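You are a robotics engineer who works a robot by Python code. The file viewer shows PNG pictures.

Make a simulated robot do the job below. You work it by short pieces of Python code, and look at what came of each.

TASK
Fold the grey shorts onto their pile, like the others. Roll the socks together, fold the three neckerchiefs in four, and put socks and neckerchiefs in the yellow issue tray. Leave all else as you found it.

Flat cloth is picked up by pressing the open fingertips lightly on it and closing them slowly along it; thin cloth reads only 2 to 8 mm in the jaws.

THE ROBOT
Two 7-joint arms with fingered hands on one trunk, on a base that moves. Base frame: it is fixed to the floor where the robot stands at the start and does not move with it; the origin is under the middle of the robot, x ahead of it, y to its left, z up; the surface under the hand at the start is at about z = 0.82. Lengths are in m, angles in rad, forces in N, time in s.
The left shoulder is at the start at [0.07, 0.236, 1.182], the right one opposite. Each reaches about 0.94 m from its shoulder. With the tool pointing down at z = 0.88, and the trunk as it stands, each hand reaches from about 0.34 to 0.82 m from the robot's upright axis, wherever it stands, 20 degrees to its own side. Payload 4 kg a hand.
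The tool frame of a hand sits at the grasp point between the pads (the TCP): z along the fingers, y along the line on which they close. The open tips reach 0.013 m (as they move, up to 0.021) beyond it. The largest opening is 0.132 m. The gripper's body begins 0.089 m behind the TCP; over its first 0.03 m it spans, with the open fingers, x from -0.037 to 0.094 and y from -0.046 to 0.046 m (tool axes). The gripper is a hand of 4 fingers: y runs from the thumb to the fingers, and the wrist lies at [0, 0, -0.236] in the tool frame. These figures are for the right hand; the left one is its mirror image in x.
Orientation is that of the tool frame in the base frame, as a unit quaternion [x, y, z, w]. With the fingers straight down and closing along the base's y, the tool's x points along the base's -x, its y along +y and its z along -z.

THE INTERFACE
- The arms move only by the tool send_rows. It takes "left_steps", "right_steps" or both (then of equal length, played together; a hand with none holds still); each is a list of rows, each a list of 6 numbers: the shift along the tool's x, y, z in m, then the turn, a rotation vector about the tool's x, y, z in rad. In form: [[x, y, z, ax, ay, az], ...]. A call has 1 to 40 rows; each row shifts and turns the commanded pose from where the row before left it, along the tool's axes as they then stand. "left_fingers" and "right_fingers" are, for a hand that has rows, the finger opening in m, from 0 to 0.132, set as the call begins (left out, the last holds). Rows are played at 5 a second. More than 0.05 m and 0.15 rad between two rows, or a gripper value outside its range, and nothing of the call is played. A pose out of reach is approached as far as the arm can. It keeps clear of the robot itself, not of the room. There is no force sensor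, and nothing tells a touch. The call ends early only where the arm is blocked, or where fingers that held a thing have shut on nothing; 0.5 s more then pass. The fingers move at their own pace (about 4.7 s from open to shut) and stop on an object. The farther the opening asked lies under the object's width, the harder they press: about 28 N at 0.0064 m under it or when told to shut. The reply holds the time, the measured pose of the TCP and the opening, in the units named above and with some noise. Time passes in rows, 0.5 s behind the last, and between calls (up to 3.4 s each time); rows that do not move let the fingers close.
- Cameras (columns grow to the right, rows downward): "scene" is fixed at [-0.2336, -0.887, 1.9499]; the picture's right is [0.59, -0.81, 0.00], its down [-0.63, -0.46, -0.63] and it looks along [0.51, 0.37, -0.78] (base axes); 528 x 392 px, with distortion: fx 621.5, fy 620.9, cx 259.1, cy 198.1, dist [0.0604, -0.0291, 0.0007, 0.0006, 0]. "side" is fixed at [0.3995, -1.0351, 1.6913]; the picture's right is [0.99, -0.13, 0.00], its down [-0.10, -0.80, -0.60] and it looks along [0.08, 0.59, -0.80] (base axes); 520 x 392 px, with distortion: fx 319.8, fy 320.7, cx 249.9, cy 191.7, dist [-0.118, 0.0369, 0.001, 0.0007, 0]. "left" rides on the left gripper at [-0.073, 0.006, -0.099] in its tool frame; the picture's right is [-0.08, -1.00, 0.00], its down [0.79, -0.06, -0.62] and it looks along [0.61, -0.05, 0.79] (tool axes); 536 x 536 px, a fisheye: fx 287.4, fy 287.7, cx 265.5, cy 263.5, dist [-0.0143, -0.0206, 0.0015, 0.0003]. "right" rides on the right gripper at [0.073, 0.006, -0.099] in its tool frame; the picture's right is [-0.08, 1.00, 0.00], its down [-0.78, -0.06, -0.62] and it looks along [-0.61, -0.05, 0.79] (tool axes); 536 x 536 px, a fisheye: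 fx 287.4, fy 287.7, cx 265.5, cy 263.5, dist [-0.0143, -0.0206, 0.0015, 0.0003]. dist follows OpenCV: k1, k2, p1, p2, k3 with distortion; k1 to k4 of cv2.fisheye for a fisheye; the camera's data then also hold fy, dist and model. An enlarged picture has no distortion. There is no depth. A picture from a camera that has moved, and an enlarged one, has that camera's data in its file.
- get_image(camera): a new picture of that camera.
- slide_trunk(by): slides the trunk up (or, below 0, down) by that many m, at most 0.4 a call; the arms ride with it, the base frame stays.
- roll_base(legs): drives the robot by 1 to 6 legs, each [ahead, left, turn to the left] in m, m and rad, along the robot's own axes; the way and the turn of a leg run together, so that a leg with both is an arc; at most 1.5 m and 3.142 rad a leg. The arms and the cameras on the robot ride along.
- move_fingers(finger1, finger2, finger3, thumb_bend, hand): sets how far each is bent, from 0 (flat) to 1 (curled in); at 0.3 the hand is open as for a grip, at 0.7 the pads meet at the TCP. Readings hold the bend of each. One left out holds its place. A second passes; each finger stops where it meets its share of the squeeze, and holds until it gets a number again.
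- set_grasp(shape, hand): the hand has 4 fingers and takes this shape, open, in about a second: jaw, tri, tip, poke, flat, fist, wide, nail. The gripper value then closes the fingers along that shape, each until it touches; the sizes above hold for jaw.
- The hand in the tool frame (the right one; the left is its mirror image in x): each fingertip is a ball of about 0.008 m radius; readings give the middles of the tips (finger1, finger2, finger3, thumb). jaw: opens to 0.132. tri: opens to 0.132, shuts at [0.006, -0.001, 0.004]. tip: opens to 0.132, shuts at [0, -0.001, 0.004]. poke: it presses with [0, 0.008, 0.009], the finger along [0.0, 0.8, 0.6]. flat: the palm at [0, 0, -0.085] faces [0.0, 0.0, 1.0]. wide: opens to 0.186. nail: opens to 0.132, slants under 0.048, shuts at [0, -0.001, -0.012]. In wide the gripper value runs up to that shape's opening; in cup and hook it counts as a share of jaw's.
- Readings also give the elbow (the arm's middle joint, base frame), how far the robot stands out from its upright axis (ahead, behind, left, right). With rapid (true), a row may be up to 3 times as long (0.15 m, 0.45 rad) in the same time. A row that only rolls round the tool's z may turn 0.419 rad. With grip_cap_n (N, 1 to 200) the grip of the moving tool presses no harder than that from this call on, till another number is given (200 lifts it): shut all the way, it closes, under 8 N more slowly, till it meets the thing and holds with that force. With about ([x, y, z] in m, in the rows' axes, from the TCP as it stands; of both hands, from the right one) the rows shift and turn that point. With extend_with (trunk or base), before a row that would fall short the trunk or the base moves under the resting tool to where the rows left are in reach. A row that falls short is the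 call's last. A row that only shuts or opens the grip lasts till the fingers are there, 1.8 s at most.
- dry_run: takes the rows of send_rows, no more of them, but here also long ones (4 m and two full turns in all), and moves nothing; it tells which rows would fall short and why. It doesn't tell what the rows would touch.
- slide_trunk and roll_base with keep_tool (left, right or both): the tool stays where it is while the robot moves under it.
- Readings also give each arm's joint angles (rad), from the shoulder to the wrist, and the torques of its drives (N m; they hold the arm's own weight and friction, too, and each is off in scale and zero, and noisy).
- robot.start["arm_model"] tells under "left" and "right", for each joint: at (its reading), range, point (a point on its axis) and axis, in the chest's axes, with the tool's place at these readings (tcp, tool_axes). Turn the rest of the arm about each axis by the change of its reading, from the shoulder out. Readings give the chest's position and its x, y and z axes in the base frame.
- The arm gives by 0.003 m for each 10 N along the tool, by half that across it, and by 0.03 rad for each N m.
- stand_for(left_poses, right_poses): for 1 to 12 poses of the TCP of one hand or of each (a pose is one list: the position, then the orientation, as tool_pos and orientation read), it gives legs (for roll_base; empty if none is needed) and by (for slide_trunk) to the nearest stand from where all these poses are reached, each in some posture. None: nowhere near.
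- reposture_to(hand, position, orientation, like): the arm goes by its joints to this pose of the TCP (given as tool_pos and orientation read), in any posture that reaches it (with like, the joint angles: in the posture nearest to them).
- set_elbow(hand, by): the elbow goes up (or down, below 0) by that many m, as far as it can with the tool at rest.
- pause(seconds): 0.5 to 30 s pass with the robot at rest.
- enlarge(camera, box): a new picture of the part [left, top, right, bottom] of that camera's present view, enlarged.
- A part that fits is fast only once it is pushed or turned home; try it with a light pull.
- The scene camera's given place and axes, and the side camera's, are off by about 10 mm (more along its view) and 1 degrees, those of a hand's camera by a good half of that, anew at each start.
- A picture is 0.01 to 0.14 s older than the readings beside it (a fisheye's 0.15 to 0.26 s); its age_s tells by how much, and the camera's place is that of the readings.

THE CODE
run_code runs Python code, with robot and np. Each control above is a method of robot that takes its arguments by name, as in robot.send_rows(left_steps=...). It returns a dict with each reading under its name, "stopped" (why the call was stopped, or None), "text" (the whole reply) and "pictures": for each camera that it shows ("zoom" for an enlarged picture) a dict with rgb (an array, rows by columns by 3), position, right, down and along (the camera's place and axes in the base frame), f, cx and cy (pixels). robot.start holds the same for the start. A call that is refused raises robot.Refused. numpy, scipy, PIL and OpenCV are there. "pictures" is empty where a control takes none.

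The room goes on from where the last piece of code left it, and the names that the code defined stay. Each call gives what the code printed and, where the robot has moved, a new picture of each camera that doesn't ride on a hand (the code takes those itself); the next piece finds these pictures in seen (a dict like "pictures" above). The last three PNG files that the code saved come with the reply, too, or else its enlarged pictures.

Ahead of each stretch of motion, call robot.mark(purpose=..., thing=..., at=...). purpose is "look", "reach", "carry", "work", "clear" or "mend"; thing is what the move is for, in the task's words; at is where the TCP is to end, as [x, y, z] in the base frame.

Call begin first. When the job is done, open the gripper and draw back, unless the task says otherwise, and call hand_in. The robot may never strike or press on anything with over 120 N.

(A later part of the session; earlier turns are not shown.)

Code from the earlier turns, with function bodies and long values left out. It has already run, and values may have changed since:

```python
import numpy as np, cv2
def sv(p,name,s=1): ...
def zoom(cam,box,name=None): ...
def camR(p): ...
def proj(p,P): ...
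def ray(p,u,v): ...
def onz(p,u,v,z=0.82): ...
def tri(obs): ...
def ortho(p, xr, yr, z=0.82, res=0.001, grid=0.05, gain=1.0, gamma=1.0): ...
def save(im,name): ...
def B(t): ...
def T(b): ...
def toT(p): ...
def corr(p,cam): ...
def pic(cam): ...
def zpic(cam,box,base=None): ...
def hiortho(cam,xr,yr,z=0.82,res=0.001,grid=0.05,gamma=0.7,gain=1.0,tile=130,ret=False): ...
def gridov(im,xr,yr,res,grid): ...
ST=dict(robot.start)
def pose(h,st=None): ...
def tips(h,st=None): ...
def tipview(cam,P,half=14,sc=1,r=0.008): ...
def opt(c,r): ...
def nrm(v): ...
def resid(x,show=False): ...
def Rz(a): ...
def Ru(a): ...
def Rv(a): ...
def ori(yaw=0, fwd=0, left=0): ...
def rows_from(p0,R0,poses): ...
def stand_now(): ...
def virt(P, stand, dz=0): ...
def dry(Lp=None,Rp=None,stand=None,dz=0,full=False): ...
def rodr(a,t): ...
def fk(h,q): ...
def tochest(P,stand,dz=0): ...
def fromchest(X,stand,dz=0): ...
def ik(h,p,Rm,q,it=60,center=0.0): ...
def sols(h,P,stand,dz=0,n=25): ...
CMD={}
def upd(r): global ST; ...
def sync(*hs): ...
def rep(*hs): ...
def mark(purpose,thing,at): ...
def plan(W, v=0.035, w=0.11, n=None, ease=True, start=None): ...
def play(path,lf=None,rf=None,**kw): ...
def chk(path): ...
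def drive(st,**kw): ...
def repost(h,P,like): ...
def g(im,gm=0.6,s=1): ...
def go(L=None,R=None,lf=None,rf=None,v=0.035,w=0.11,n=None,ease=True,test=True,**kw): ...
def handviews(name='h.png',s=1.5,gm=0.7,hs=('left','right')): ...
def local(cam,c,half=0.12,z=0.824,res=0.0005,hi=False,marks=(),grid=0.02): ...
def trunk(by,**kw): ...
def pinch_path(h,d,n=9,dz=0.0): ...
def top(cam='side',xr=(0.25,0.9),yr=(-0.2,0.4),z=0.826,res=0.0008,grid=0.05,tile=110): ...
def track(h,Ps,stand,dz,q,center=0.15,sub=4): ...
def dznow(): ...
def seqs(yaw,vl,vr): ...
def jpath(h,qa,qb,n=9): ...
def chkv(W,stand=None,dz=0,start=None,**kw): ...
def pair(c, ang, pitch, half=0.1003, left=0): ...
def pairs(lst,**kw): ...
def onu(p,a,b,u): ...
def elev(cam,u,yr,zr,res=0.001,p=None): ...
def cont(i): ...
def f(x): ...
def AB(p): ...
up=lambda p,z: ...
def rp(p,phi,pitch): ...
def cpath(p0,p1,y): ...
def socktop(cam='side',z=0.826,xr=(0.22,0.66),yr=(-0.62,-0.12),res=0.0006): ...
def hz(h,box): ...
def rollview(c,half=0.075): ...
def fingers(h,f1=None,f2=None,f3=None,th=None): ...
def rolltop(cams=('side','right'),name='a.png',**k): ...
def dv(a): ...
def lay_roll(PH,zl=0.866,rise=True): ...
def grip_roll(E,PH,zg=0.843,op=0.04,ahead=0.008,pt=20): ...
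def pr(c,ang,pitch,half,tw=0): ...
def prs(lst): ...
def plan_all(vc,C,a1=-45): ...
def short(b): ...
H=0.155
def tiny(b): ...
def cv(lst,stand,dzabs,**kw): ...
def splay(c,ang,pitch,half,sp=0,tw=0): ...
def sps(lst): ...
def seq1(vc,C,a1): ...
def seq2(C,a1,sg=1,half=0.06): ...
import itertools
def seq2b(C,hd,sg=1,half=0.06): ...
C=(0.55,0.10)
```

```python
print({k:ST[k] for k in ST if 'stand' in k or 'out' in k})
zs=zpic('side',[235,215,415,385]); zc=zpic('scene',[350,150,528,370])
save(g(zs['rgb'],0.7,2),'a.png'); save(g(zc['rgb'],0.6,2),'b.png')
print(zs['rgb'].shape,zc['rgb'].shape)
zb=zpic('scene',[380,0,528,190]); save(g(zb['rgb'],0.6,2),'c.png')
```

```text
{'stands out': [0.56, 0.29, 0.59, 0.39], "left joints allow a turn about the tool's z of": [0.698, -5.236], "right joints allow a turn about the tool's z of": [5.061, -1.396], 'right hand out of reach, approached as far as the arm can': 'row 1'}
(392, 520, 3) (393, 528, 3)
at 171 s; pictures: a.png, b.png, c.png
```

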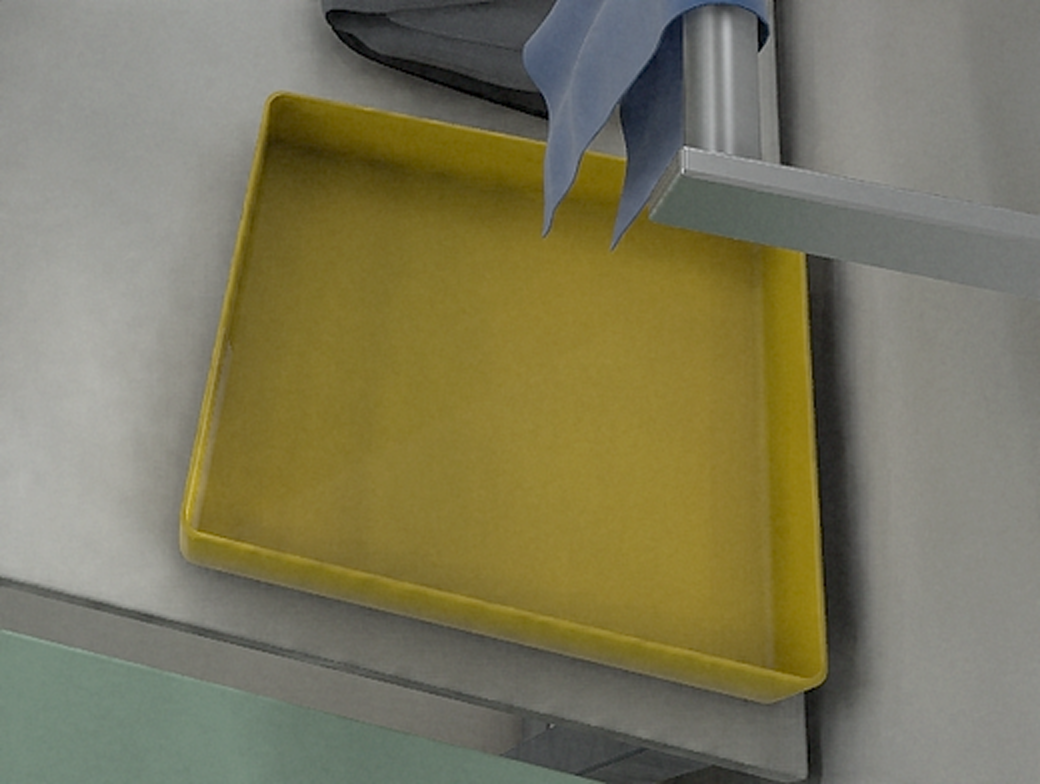

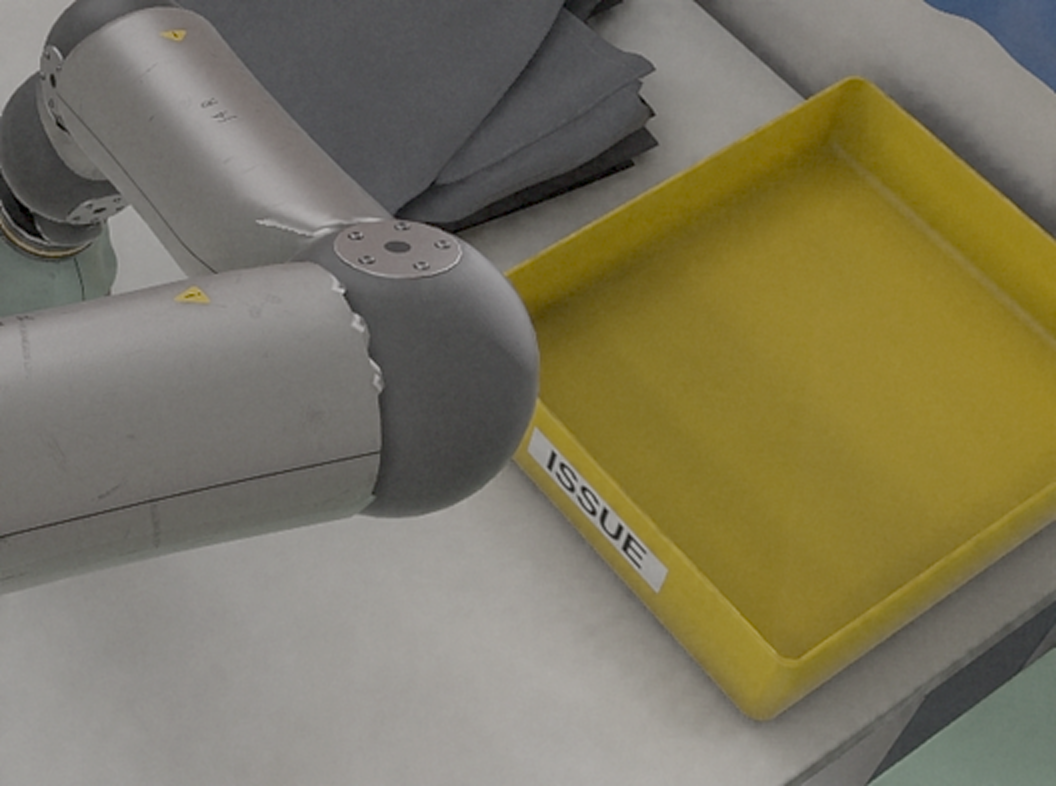

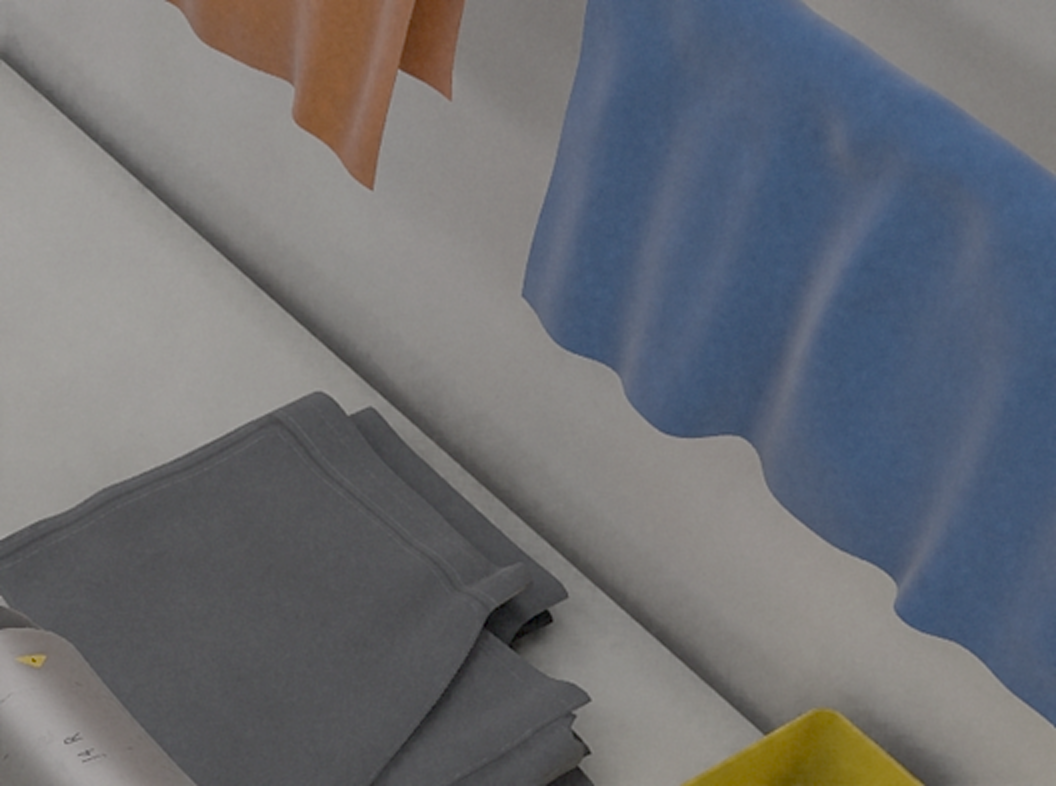

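```python
np.set_printoptions(precision=3,suppress=True)
h=lambda x,y:(x/2-0.25,y/2-0.25)
print('near-right rim',tri([(zs,*h(190,528)),(zc,*h(787,660))]))
for z in (0.88,0.89):
    print(z,'side',[onz(zs,*h(*q),z) for q in [(272,93),(186,528),(824,682)]],'scene',[onz(zc,*h(*q),z) for q in [(853,77),(787,662)]])
print('floor far-left',onz(zc,*h(833,143),0.825),'floor far (side)',onz(zs,*h(772,660),0.825),onz(zs,*h(762,260),0.825),'near-right bottom',onz(zs,*h(185,560),0.821),onz(zc,*h(760,720),0.821))
print('blue FR corner',[onz(zs,*h(544,238),z) for z in (1.19,1.2,1.21)],'back',[onz(zs,*h(613,249),z) for z in (1.235,1.245)])
print('blue hem',[onz(zb,*h(*q),1.198) for q in [(523,295),(560,345),(615,372),(630,405),(675,437),(745,436),(770,490),(840,550),(890,575),(898,612),(960,645),(1050,725)]])
print('side edge on rail', onz(zs,*h(720,5),1.39))
```

```text
near-right rim (array([ 0.701, -0.658,  0.888]), [0.0008911924608406819, 0.0008911924608406265])
0.88 side [array([ 0.695, -0.383,  0.88 ]), array([ 0.698, -0.658,  0.88 ]), array([ 1.036, -0.656,  0.88 ])] scene [array([ 1.031, -0.381,  0.88 ]), array([ 0.705, -0.657,  0.88 ])]
0.89 side [array([ 0.696, -0.388,  0.89 ]), array([ 0.699, -0.66 ,  0.89 ]), array([ 1.032, -0.659,  0.89 ])] scene [array([ 1.022, -0.386,  0.89 ]), array([ 0.699, -0.659,  0.89 ])]
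floor far-left [ 1.026 -0.389  0.825] floor far (side) [ 1.029 -0.64   0.825] [ 1.029 -0.402  0.825] near-right bottom [ 0.699 -0.663  0.821] [ 0.701 -0.661  0.821]
blue FR corner [array([ 0.822, -0.591,  1.19 ]), array([ 0.82 , -0.596,  1.2  ]), array([ 0.818, -0.601,  1.21 ])] back [array([ 0.838, -0.611,  1.235]), array([ 0.835, -0.616,  1.245])]
blue hem [array([ 0.819, -0.286,  1.198]), array([ 0.81 , -0.32 ,  1.198]), array([ 0.818, -0.346,  1.198]), array([ 0.809, -0.365,  1.198]), array([ 0.812, -0.39 ,  1.198]), array([ 0.838, -0.406,  1.198]), array([ 0.823, -0.435,  1.198]), array([ 0.822, -0.476,  1.198]), array([ 0.829, -0.498,  1.198]), array([ 0.817, -0.514,  1.198]), array([ 0.824, -0.54 ,  1.198]), array([ 0.822, -0.588,  1.198])]
side edge on rail [ 0.826 -0.612  1.39 ]
at 171 s; pictures: none, as the robot has not moved
```

```python
def seqT(vc=-0.522,uf=0.975,half=0.06,p0=70,p1=45):
    return [((0.72,vc+0.1,1.09),0,50,0.1),((0.80,vc,1.08),0,60,half),((uf,vc,1.03),0,p0,half),((uf,vc,0.99),0,p0,half),((uf-0.07,vc,0.915),0,(p0+p1)/2,half),((uf-0.135,vc,0.86),0,p1,half),((uf-0.17,vc,0.90),0,p1,half)]
for dzabs in (0.10,0.05,0.0):
    for st in ((0.06,-0.40,-8),(0.03,-0.43,-5),(0.07,-0.39,-12)):
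        print('tray',dzabs,st,cv(seqT(),st,dzabs))
    for su in (-0.08,-0.12):
        print('fold1',dzabs,su,cv(seq1(0,(0.56,-0.03),0),(su,0,0),dzabs))
    for st in ((0.03,-0.1,33),(0.03,-0.16,38)):
        print('pinch',dzabs,st,cv(seq2b((0.55,0.10),st[2]),st,dzabs))
```

```text
tray 0.1 (0.06, -0.4, -8) ['OK']
tray 0.1 (0.03, -0.43, -5) [('left', '27', 'the arm is stretched', '0.02 m and 0.017 rad'), ('right', '27', 'the arm is stretched', '0.018 m and 0.017 rad')]
tray 0.1 (0.07, -0.39, -12) ['OK']
fold1 0.1 -0.08 ['OK']
fold1 0.1 -0.12 [('left', '13', 'joint 3, 4 at its end', '0.024 m and 0.035 rad'), ('right', '13', 'joint 7 at its end', '0.007 m and 0.017 rad')]
pinch 0.1 (0.03, -0.1, 33) ['OK']
pinch 0.1 (0.03, -0.16, 38) ['OK']
tray 0.05 (0.06, -0.4, -8) ['OK']
tray 0.05 (0.03, -0.43, -5) ['OK']
tray 0.05 (0.07, -0.39, -12) ['OK']
fold1 0.05 -0.08 ['OK']
fold1 0.05 -0.12 [('left', '13', 'joint 3, 4 at its end', '0.004 m and 0.0 rad'), ('right', '19', 'joint 6 at its end', '0.016 m and 0.035 rad')]
pinch 0.05 (0.03, -0.1, 33) ['OK']
pinch 0.05 (0.03, -0.16, 38) ['OK']
tray 0.0 (0.06, -0.4, -8) ['OK']
tray 0.0 (0.03, -0.43, -5) ['OK']
tray 0.0 (0.07, -0.39, -12) ['OK']
fold1 0.0 -0.08 ['OK']
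fold1 0.0 -0.12 ['OK']
pinch 0.0 (0.03, -0.1, 33) ['OK']
pinch 0.0 (0.03, -0.16, 38) ['OK']
at 171 s; pictures: scene, side
```

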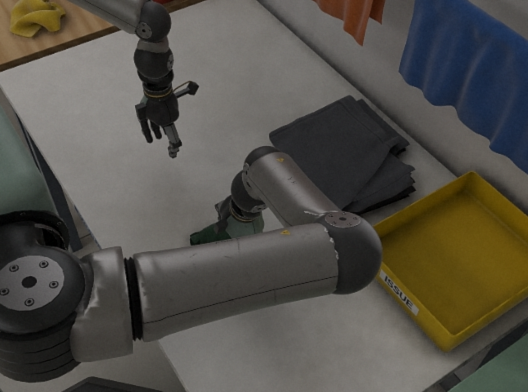

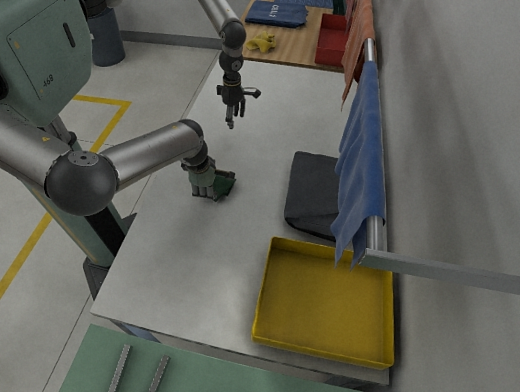

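```python
ims=[]
for cam in ('side','left','right'):
    p=pic(cam); us=np.arange(0.6,-0.8,-0.004); vs=np.arange(0.3,-1.1,-0.004)
    U,V=np.meshgrid(us,vs,indexing='ij'); uv=proj(p,np.stack([U,V,np.zeros_like(U)],-1)).astype(np.float32)
    im=np.ascontiguousarray(g(cv2.remap(p['rgb'],uv[...,0],uv[...,1],cv2.INTER_LINEAR),0.7))
    for st,c in (((-0.085,-0.46),(255,0,0)),((0.06,-0.40),(0,0,255))):
        cv2.circle(im,(int((0.3-st[1])/0.004),int((0.6-st[0])/0.004)),int(0.31/0.004),c,1)
    ims.append(im)
save(g(np.hstack(ims),1,1.4),'floor.png')
z=hz('left',[300,330,536,500]); save(g(z['rgb'],0.7,1.5),'l.png')
z=hz('right',[200,330,536,500]); save(g(z['rgb'],0.7,1.5),'r.png')
```

```text
at 171 s; pictures: floor.png, l.png, r.png
```

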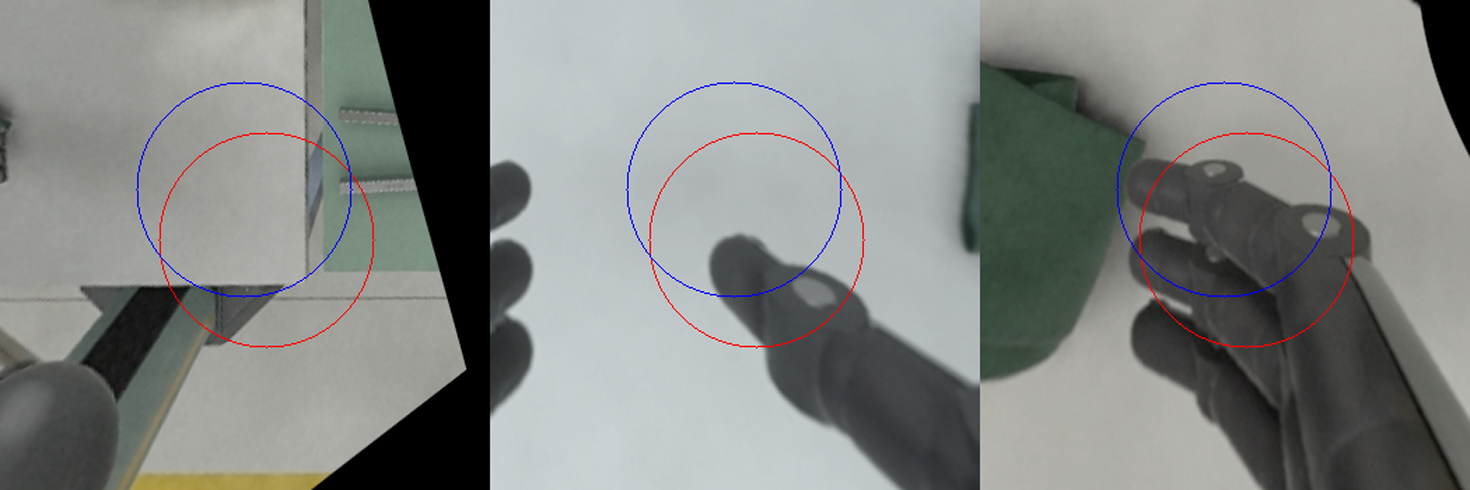

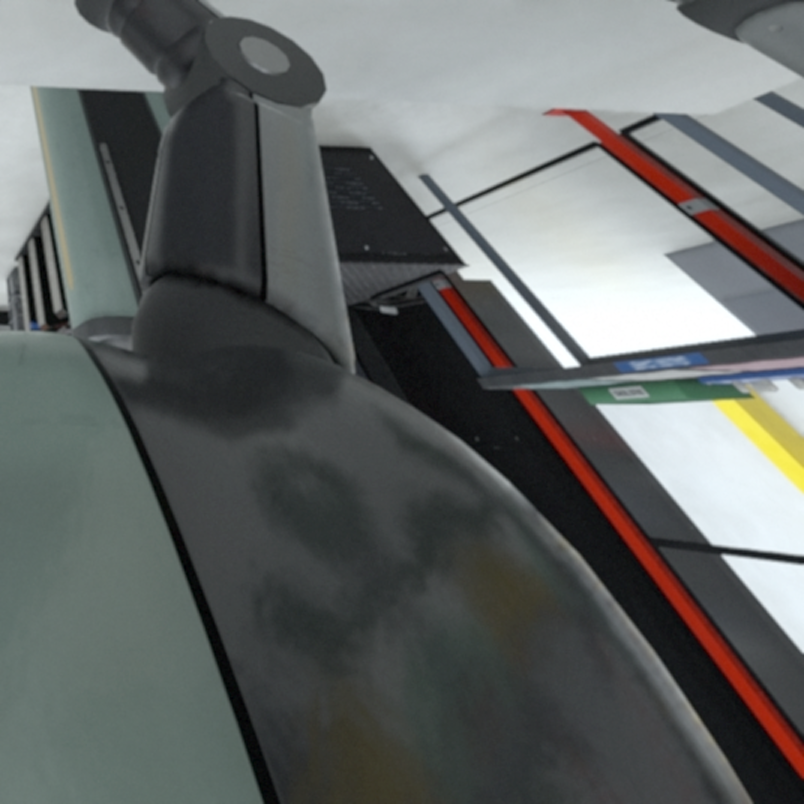

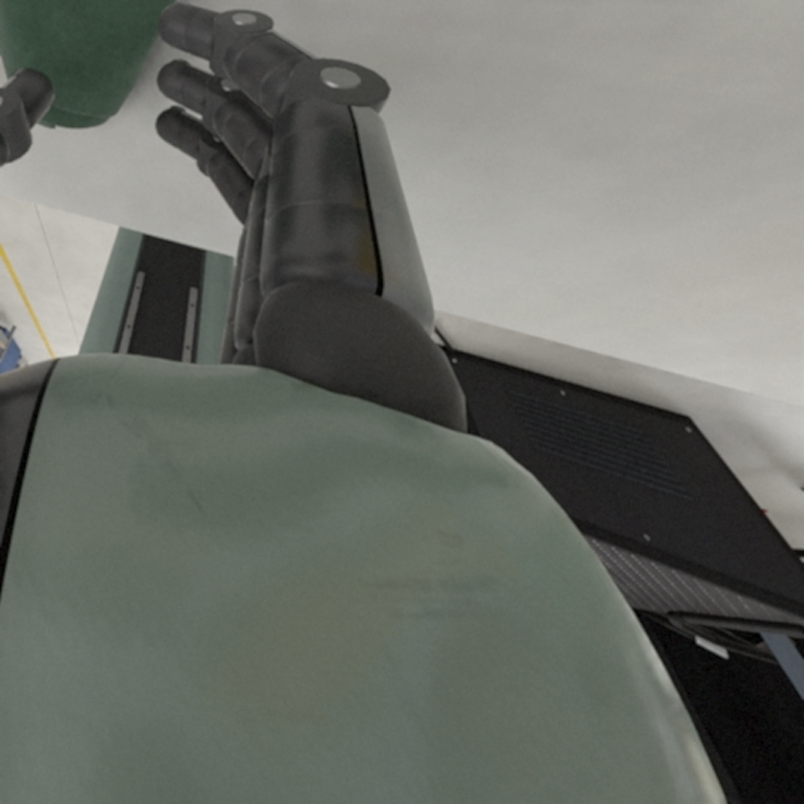

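```python
mark('reach','blue neckerchief',(0.73,-0.44,1.15))
trunk(0.025-dznow(),keep_tool='both'); print(dznow()); rep()
s=stand_now()
L,R=prs([((s[0]+0.53,s[1]+0.10,0.99),0,30,0.15),((s[0]+0.68,s[1]+0.024,1.07),0,80,0.136)])
L[0]=(L[0][0],Rz(-40)@ori(90,25)); R[0]=(np.array([0.52,-0.30,0.99]),ori(90,35))
print(chkv({'left':L,'right':R}))
go(L,R,0.06,0.06,v=0.04,w=0.13); rep()
drive((-0.085,-0.465,0)); rep()
handviews()
```

```text
0.024799999999999933
left p [0.475 0.035 0.92 ] dev [0.5 1.5 0.4] rot [0.    0.    0.003] w 0.049 q [ 1.9   1.04 -1.89  2.03 -1.47  0.13 -2.17] elb [0.28 0.24 1.26]
right p [ 0.471 -0.251  0.9  ] dev [1.5 0.7 0.5] rot [-0.001 -0.001  0.004] w 0.0403 q [ 1.73  0.39 -1.79  1.92 -1.06  0.11 -1.63] elb [ 0.41 -0.62  1.25]
['every row is in reach']
left p [ 0.692 -0.119  1.07 ] dev [0.3 1.8 0. ] rot [-0.004 -0.002 -0.   ] w 0.0592 q [ 1.82  0.82 -2.14  2.14  0.05 -1.25 -1.24] elb [0.34 0.19 1.26]
right p [ 0.693 -0.393  1.069] dev [ 0.3 -0.1 -0.5] rot [-0.003  0.004 -0.   ] w 0.0596 q [ 2.11  0.28 -2.32  2.05 -1.05 -1.17  0.21] elb [ 0.38 -0.59  1.37]
stand [-0.086 -0.465 -0.312]
left p [ 0.594 -0.305  1.071] dev [0. 0. 0.] rot [0. 0. 0.] w 0.0592 q [ 1.82  0.82 -2.14  2.15  0.05 -1.25 -1.24] elb [0.24 0.   1.26]
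right p [ 0.594 -0.58   1.069] dev [0. 0. 0.] rot [0. 0. 0.] w 0.0596 q [ 2.11  0.28 -2.32  2.05 -1.05 -1.17  0.21] elb [ 0.29 -0.78  1.36]
at 182 s; pictures: scene, side, h.png
```

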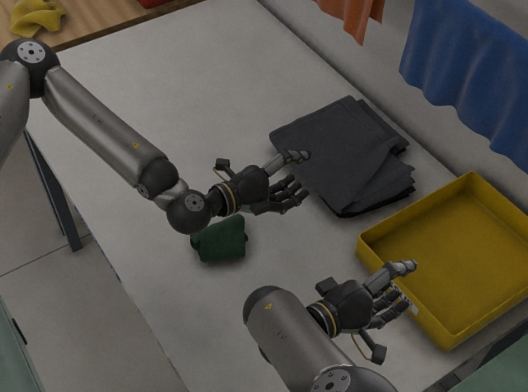

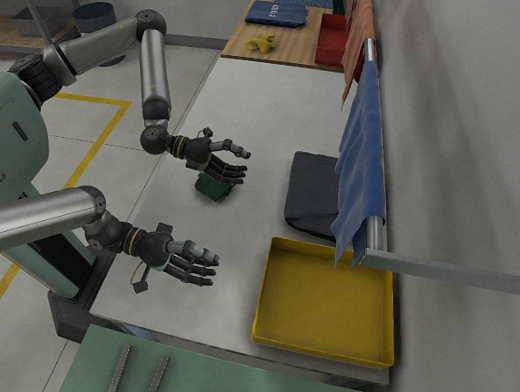

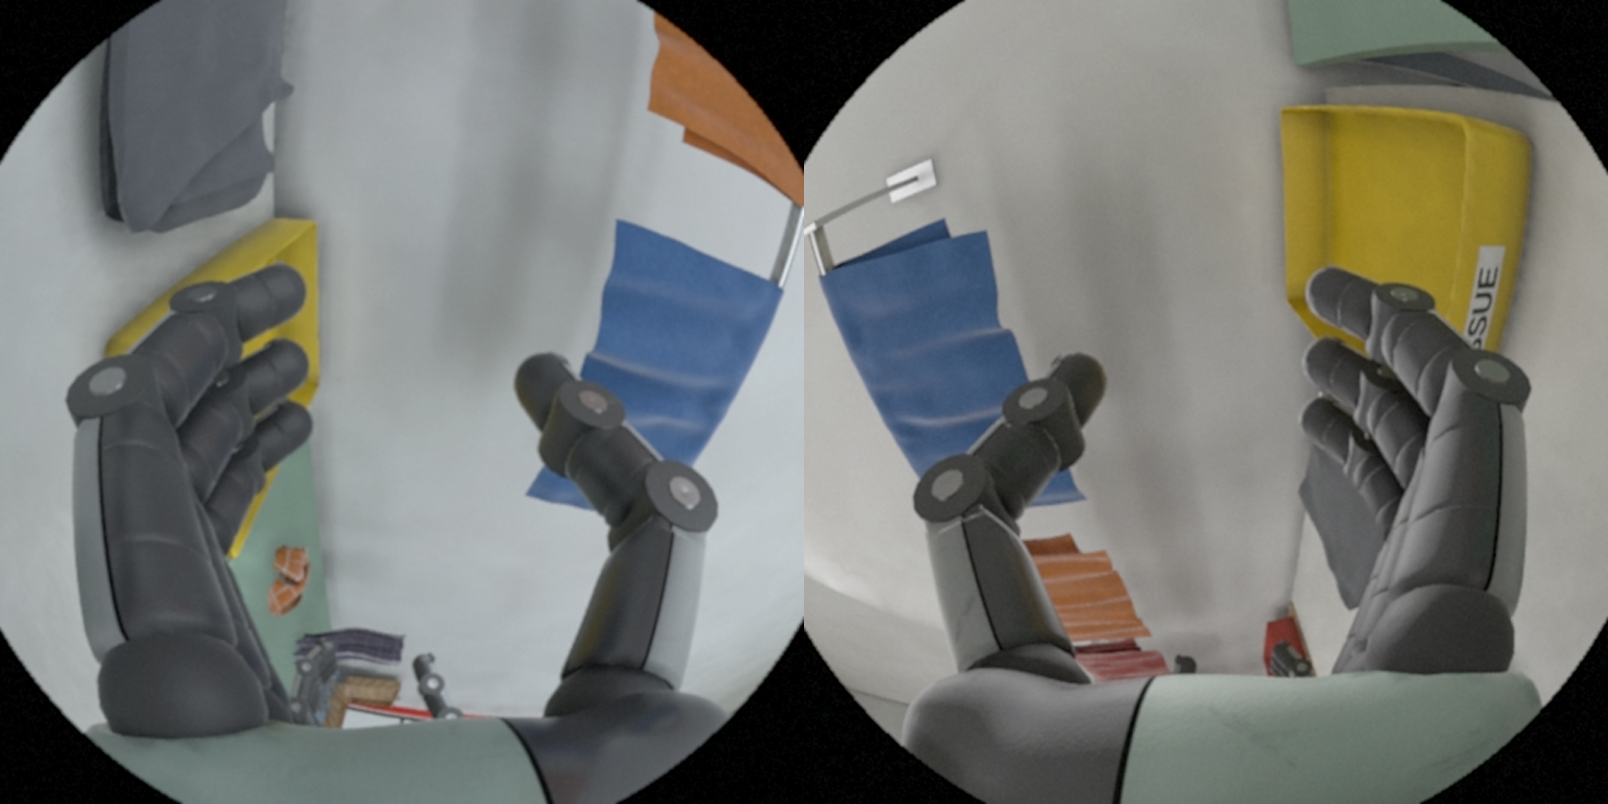

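```python
pl=pic('left'); prr=pic('right')
k=lambda x,y:((x+0.5)/1.5-0.5,(y+0.5)/1.5-0.5)
kr=lambda x,y:k(x-804,y)
print('FL',tri([(pl,*k(617,219)),(prr,*kr(1086,499))]), tri([(pl,*k(617,219)),(prr,*kr(1086,499)),(zb,*h(523,295))]))
print('FR',tri([(pl,*k(526,494)),(prr,*kr(987,231))]), tri([(pl,*k(526,494)),(prr,*kr(987,231)),(zs,*h(544,238))]))
print('BR',tri([(zs,*h(613,249)),(prr,*kr(944,219))]))
print('rail L',onu(pl,*k(781,289),0.815),'rail R',onu(prr,*kr(822,275),0.815))
zl=hz('left',[330,110,536,360]); zr=hz('right',[0,120,210,360])
save(np.hstack([cv2.resize(g(zl['rgb'],0.7,1),None,fx=1.5,fy=1.5),cv2.resize(g(zr['rgb'],0.7,1),None,fx=1.5,fy=1.5)]),'z.png')
save(np.hstack([elev('left',0.818,(-0.68,-0.22),(1.14,1.43),0.0007),elev('right',0.818,(-0.68,-0.22),(1.14,1.43),0.0007)]),'e.png')
```

```text
FL (array([ 0.809, -0.284,  1.192]), [3.4845004307311394e-05, 3.484500430733326e-05]) (array([ 0.816, -0.284,  1.195]), [0.002081308853123337, 0.0050546678224303926, 0.004343865785022639])
FR (array([ 0.812, -0.591,  1.199]), [0.0005185839399969265, 0.000518583939996903]) (array([ 0.818, -0.594,  1.2  ]), [0.0025409096912395635, 0.0038193760746299092, 0.0035199593634119113])
BR (array([ 0.836, -0.611,  1.241]), [0.003164943143925383, 0.0031649431439251096])
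rail L [ 0.815 -0.29   1.382] rail R [ 0.815 -0.607  1.38 ]
at 182 s; pictures: z.png, e.png
```

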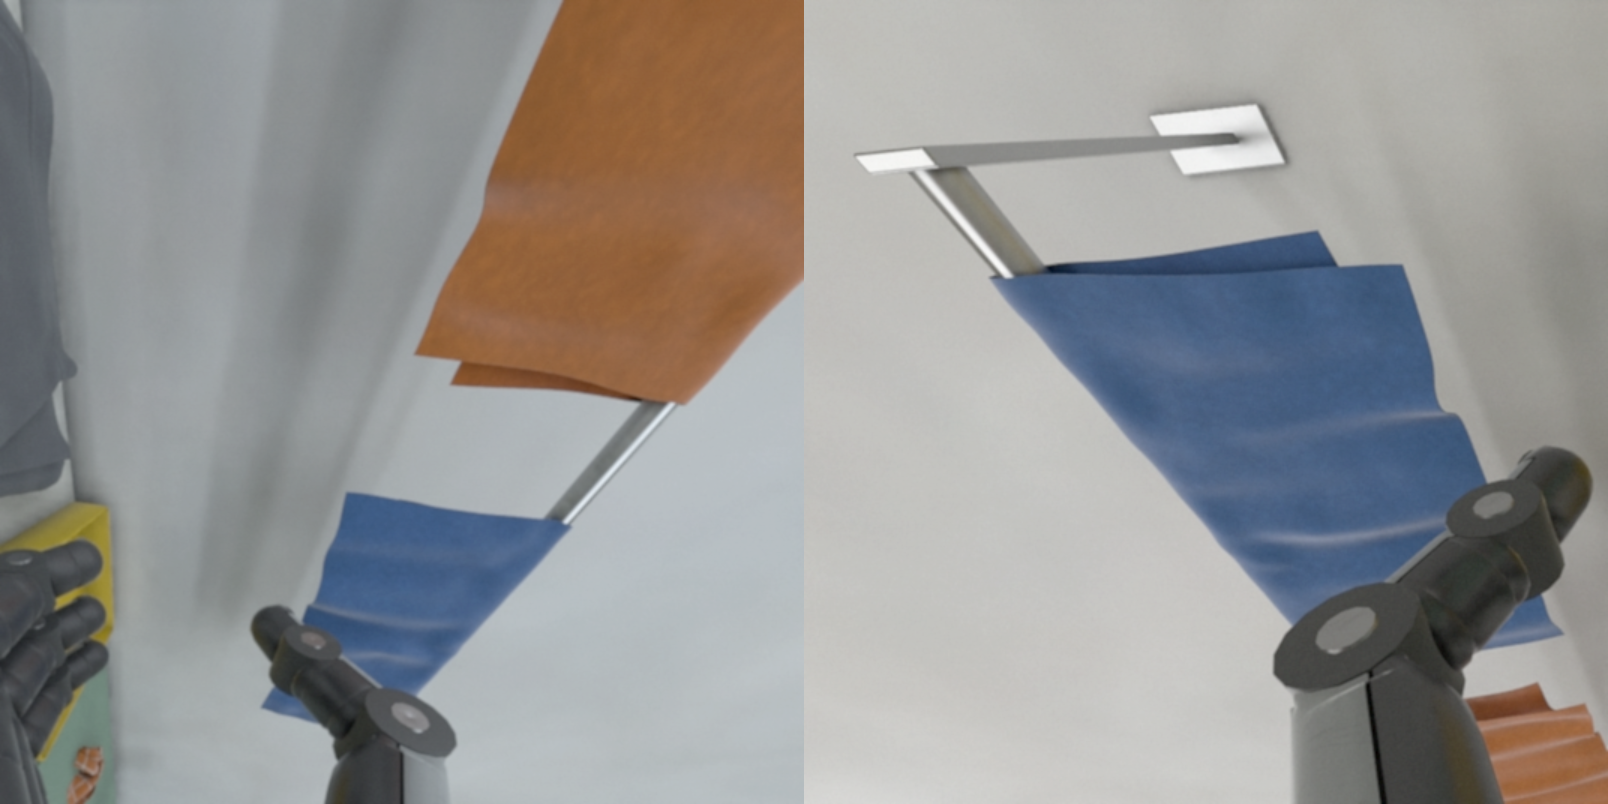

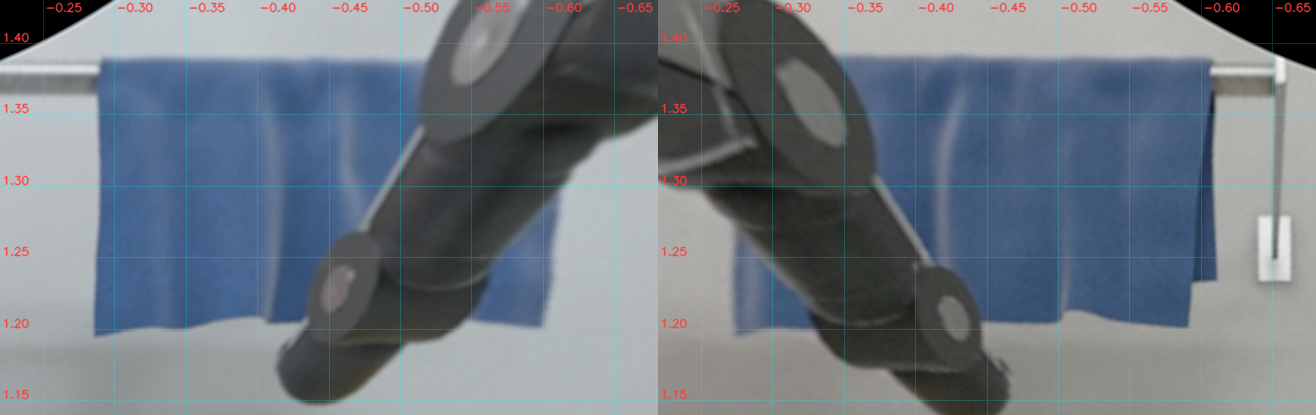

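```python
def hem_path(cl,cr,pitch=132,inn=0.021,dep=0.02):
    out=[]
    for c,sg in ((cl,-1),(cr,1)):
        t=np.array(c)+[0.0,sg*inn,dep]
        out.append([(t+[-0.10,0,-0.095],ori(90,108)),(t+[-0.03,0,-0.04],ori(90,pitch-2)),(t,ori(90,pitch))])
    return out
L,R=hem_path((0.810,-0.284,1.193),(0.814,-0.592,1.199))
full=prs([((0.70,-0.44,1.27),0,100,0.14),((0.54,-0.46,1.27),0,65,0.145),((0.475,-0.485,1.17),0,50,0.145),((0.65,-0.485,0.99),0,40,0.145),((0.495,-0.485,0.85),0,40,0.145)])
print(tiny(chkv({'left':L+full[0],'right':R+full[1]})))
mark('reach','blue neckerchief',L[-1][0])
go(L,R,v=0.035,w=0.11); rep(); handviews()
```

```text
[('right', '22, 23, 24, 25', 'joint 6 at its end', '0.008 m and 0.017 rad')]
left p [ 0.812 -0.305  1.212] dev [ 2.5  0.3 -1.3] rot [-0.     0.003 -0.004] w 0.0592 q [ 1.35  0.1  -2.12  0.37  1.08 -0.59 -1.52] elb [ 0.32 -0.23  1.12]
right p [ 0.817 -0.569  1.217] dev [ 2.8  2.  -1.8] rot [-0.002  0.002 -0.001] w 0.0598 q [ 1.34 -0.08 -2.29  0.17  0.91 -0.72 -1.33] elb [ 0.31 -0.65  1.11]
at 188 s; pictures: scene, side, h.png
```

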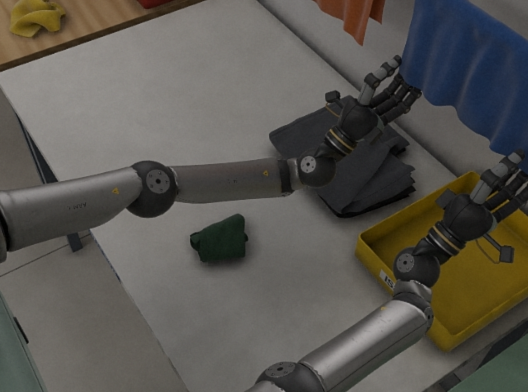

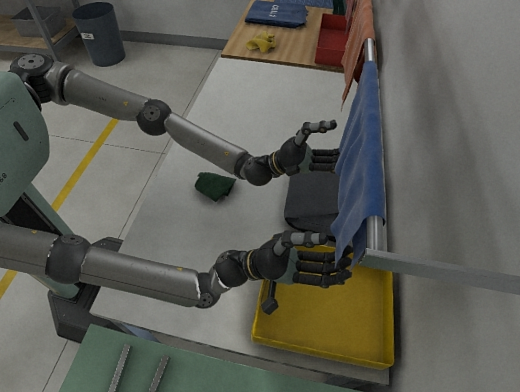

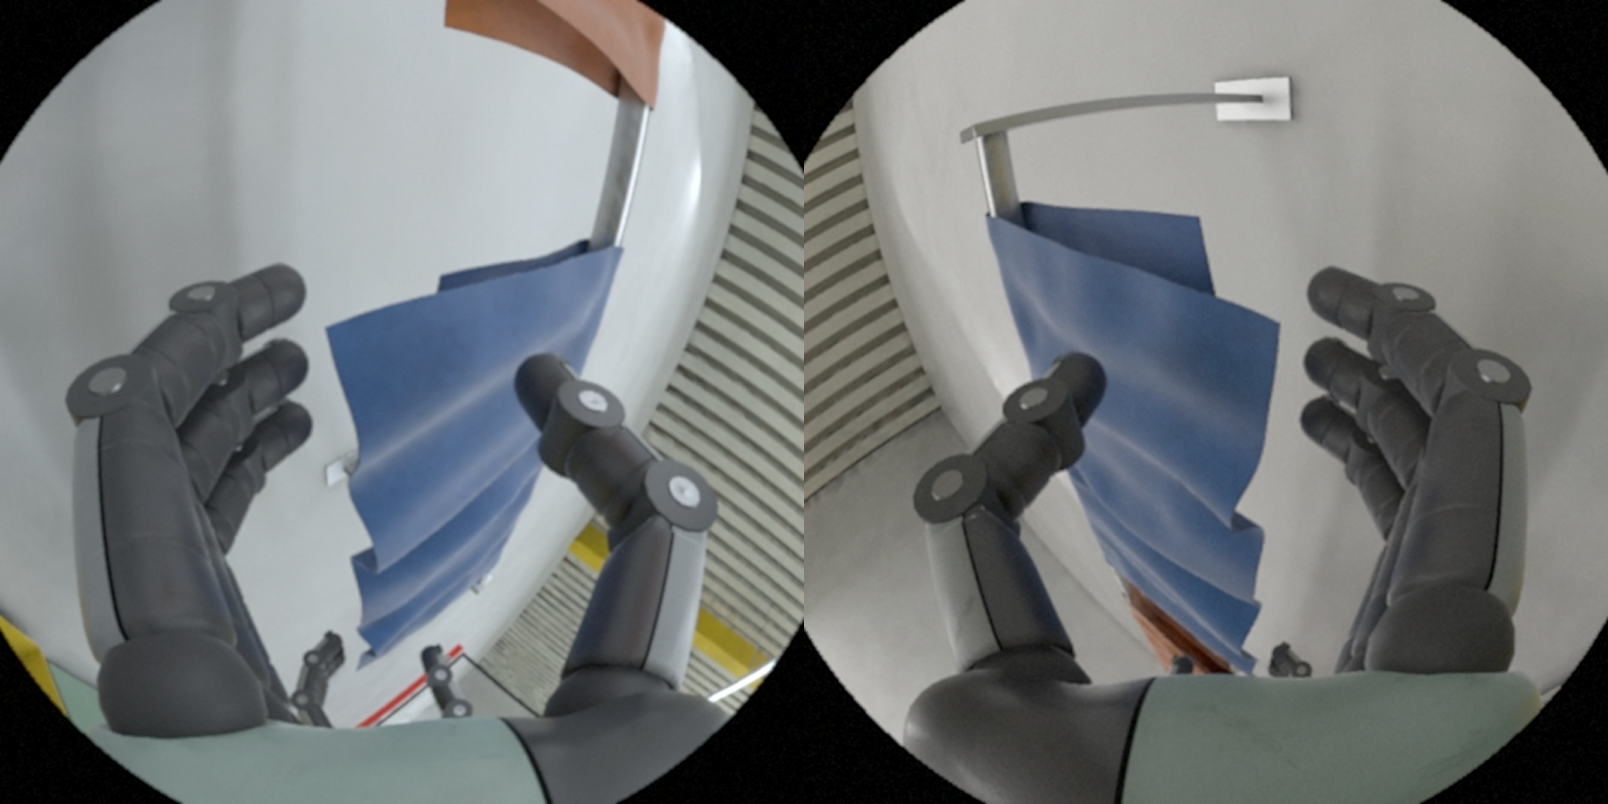

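```python
pl=pic('left'); prr=pic('right')
FL,e1=tri([(pl,*k(327,328)),(prr,*kr(1255,672))]); FR,e2=tri([(pl,*k(357,668)),(prr,*kr(1279,323))])
print(FL,e1,FR,e2)
for hh,X in (('left',FL),('right',FR)):
    p,Rm=pose(hh); print(hh,'tool coords',Rm.T@(X-p)); print(tips(hh))
z=zpic('side',[300,215,390,300]); save(g(z['rgb'],0.7,2),'a.png')
z=zpic('scene',[350,30,450,130]); save(g(z['rgb'],0.6,2),'b.png')
```

```text
[ 0.822 -0.286  1.194] [0.0019323068274188363, 0.0019323068274189022] [ 0.822 -0.588  1.199] [0.003075737773843137, 0.0030757377738431964]
left tool coords [-0.019  0.019 -0.005]
[[ 0.842 -0.282  1.186]
 [ 0.842 -0.305  1.187]
 [ 0.841 -0.328  1.186]
 [ 0.79  -0.304  1.243]]
right tool coords [ 0.019  0.017 -0.009]
[[ 0.846 -0.592  1.192]
 [ 0.846 -0.57   1.193]
 [ 0.847 -0.546  1.192]
 [ 0.793 -0.569  1.248]]
at 188 s; pictures: a.png, b.png
```

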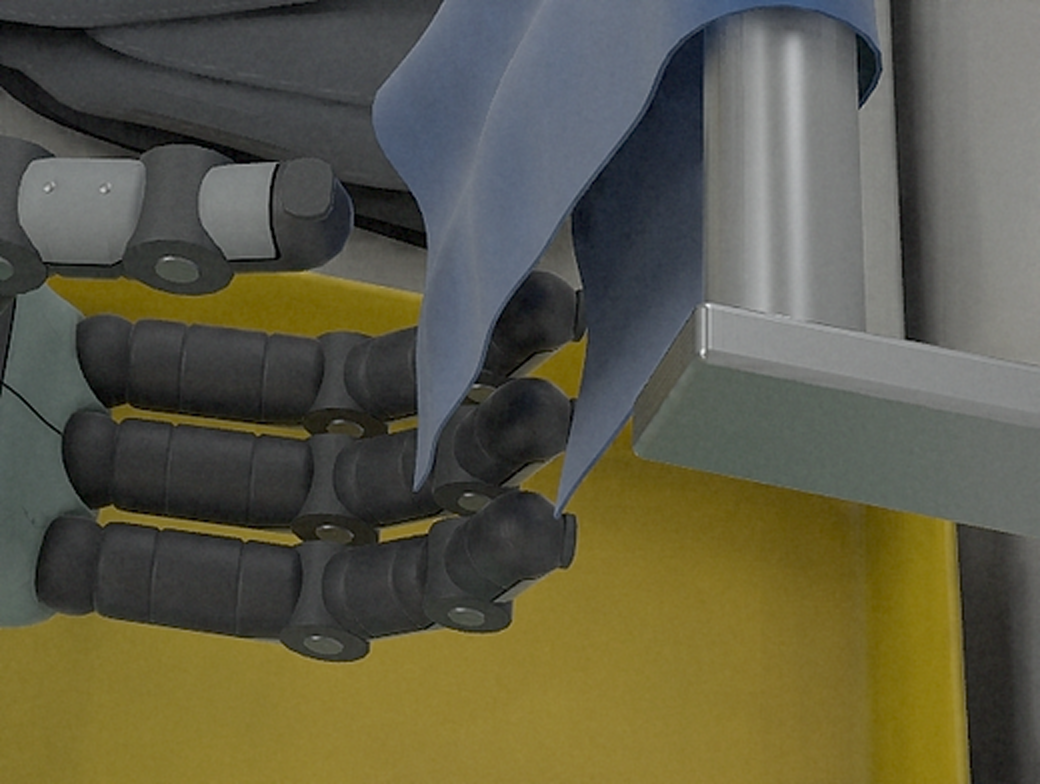

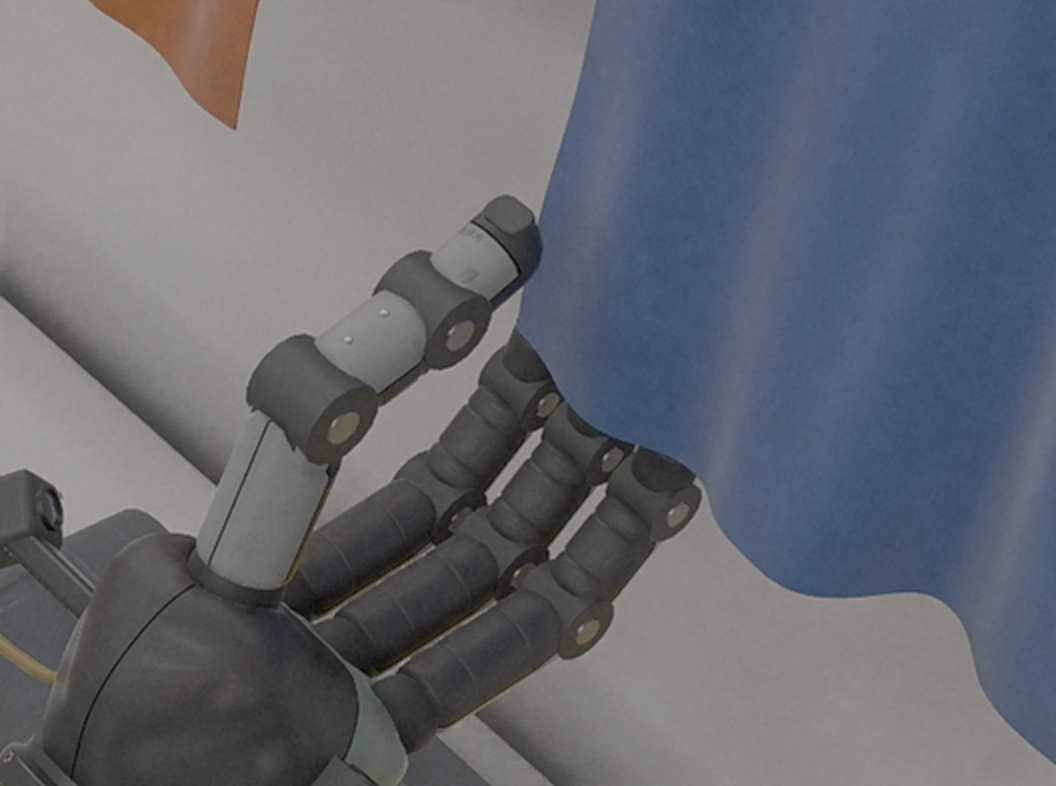

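```python
def close_both(d=(0,0,0),n=9,w=0.004,f=(0.70,0.74,0.70,0.73)):
    play({hh:pinch_path(hh,d,n) for hh in('left','right')},w,w)
    for hh in('left','right'): r=fingers(hh,*f)
mark('work','blue neckerchief',CMD['left'][0]+[0,0,0.005])
close_both((0,0,0.005),n=8); rep(); print({k_:ST[k_] for k_ in ST if 'bend' in k_ or 'fingertips' in k_}); handviews()
```

```text
left p [ 0.813 -0.305  1.216] dev [ 3.2  0.  -1.7] rot [-0.     0.003 -0.004] w 0.0133 q [ 1.36  0.11 -2.11  0.39  1.08 -0.59 -1.53] elb [ 0.32 -0.22  1.12]
right p [ 0.817 -0.569  1.222] dev [ 3.3  1.6 -1.7] rot [-0.002  0.002 -0.   ] w 0.0135 q [ 1.37 -0.05 -2.31  0.25  0.92 -0.76 -1.35] elb [ 0.32 -0.66  1.12]
{'left_bend': [0.7, 0.71, 0.7, 0.71], 'left_fingertips': [[-0.0231, 0.0082, 0.006], [0.0007, 0.0084, 0.0028], [0.0229, 0.0085, 0.0056], [0.0004, -0.008, 0.0028]], 'right_bend': [0.7, 0.71, 0.7, 0.69], 'right_fingertips': [[0.0233, 0.0087, 0.0053], [0.0003, 0.0073, 0.0037], [-0.0227, 0.0081, 0.0044], [-0.0002, -0.0085, 0.0023]]}
at 194 s; pictures: scene, side, h.png
```

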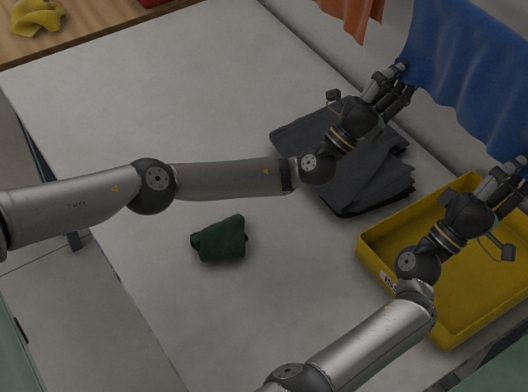

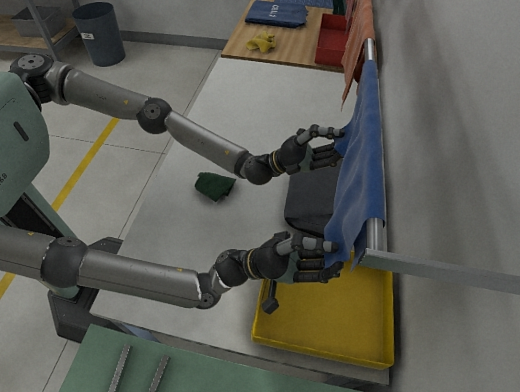

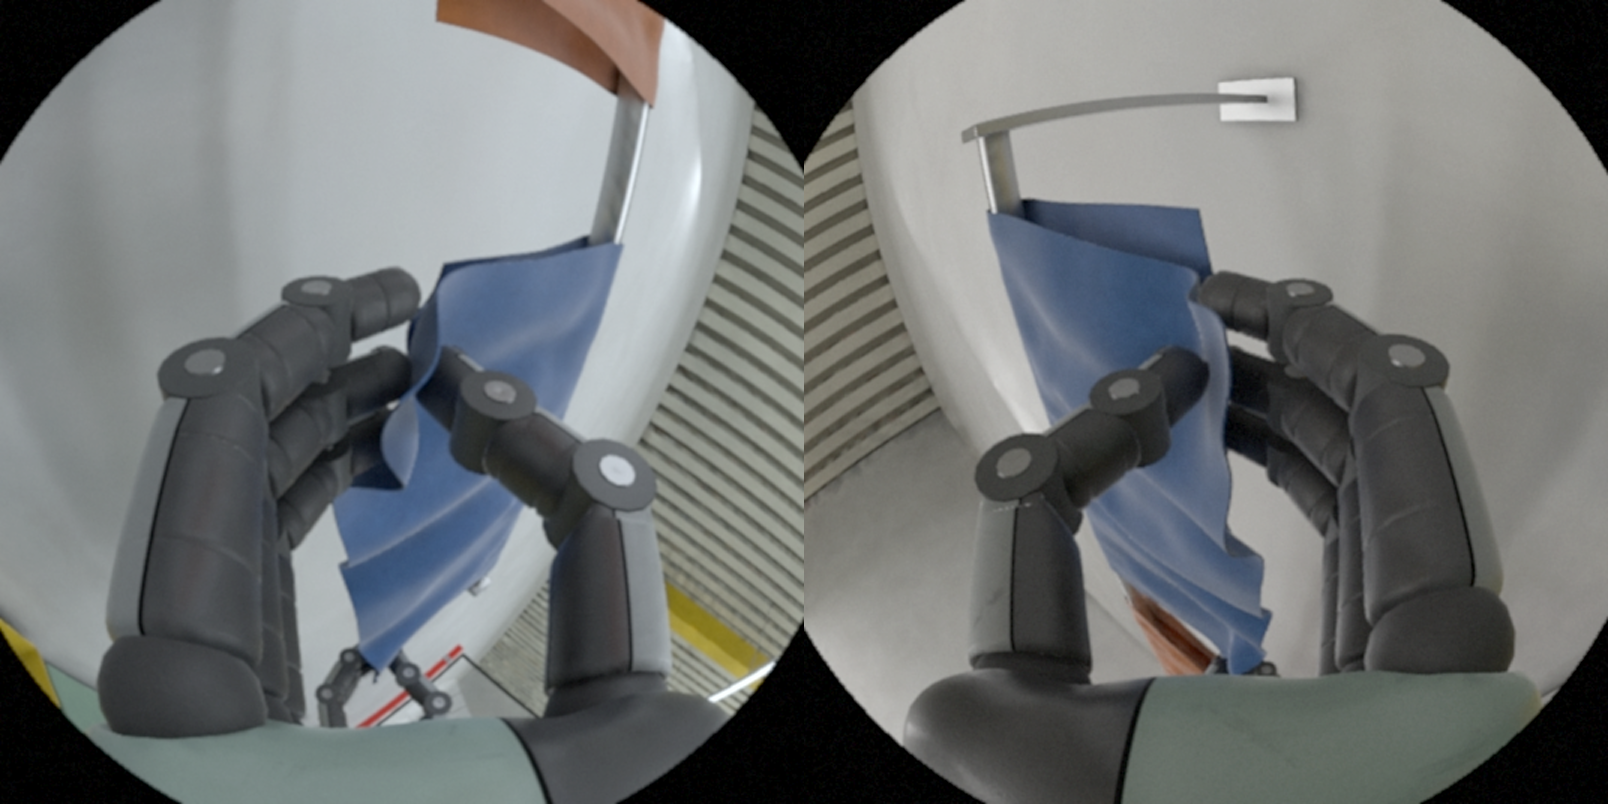

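```python
def grips(name='z.png',box=(190,150,370,350)):
    zl=hz('left',box); zr=hz('right',(536-box[2]-4,box[1],536-box[0]-4,box[3]))
    save(np.hstack([g(zl['rgb'],0.7,1.4),g(zr['rgb'],0.7,1.4)]),name)
grips()
z=zpic('side',[300,215,390,300]); save(g(z['rgb'],0.7,1.5),'a.png')
z=zpic('scene',[360,30,450,120]); save(g(z['rgb'],0.6,1.5),'b.png')
c=lambda: (CMD['left'][0]+CMD['right'][0])/2
for lst in ([((0.70,-0.44,1.27),0,100,0.138),((0.55,-0.46,1.26),0,62,0.14),((0.50,-0.485,1.22),0,48,0.14),((0.475,-0.485,1.15),0,42,0.14),((0.65,-0.485,0.99),0,40,0.14),((0.495,-0.485,0.85),0,40,0.14)],
            [((0.72,-0.44,1.26),0,95,0.138),((0.58,-0.46,1.26),0,58,0.14),((0.50,-0.485,1.23),0,42,0.14),((0.475,-0.485,1.15),0,38,0.14),((0.65,-0.485,0.99),0,38,0.14),((0.495,-0.485,0.85),0,38,0.14)]):
    print(cv(lst,tuple(stand_now()),dznow(),v=0.035,w=0.11))
```

```text
[('right', '13, 14, 15', 'joint 6 at its end', '0.025 m and 0.087 rad')]
['OK']
at 194 s; pictures: scene, side, z.png, a.png, b.png
```

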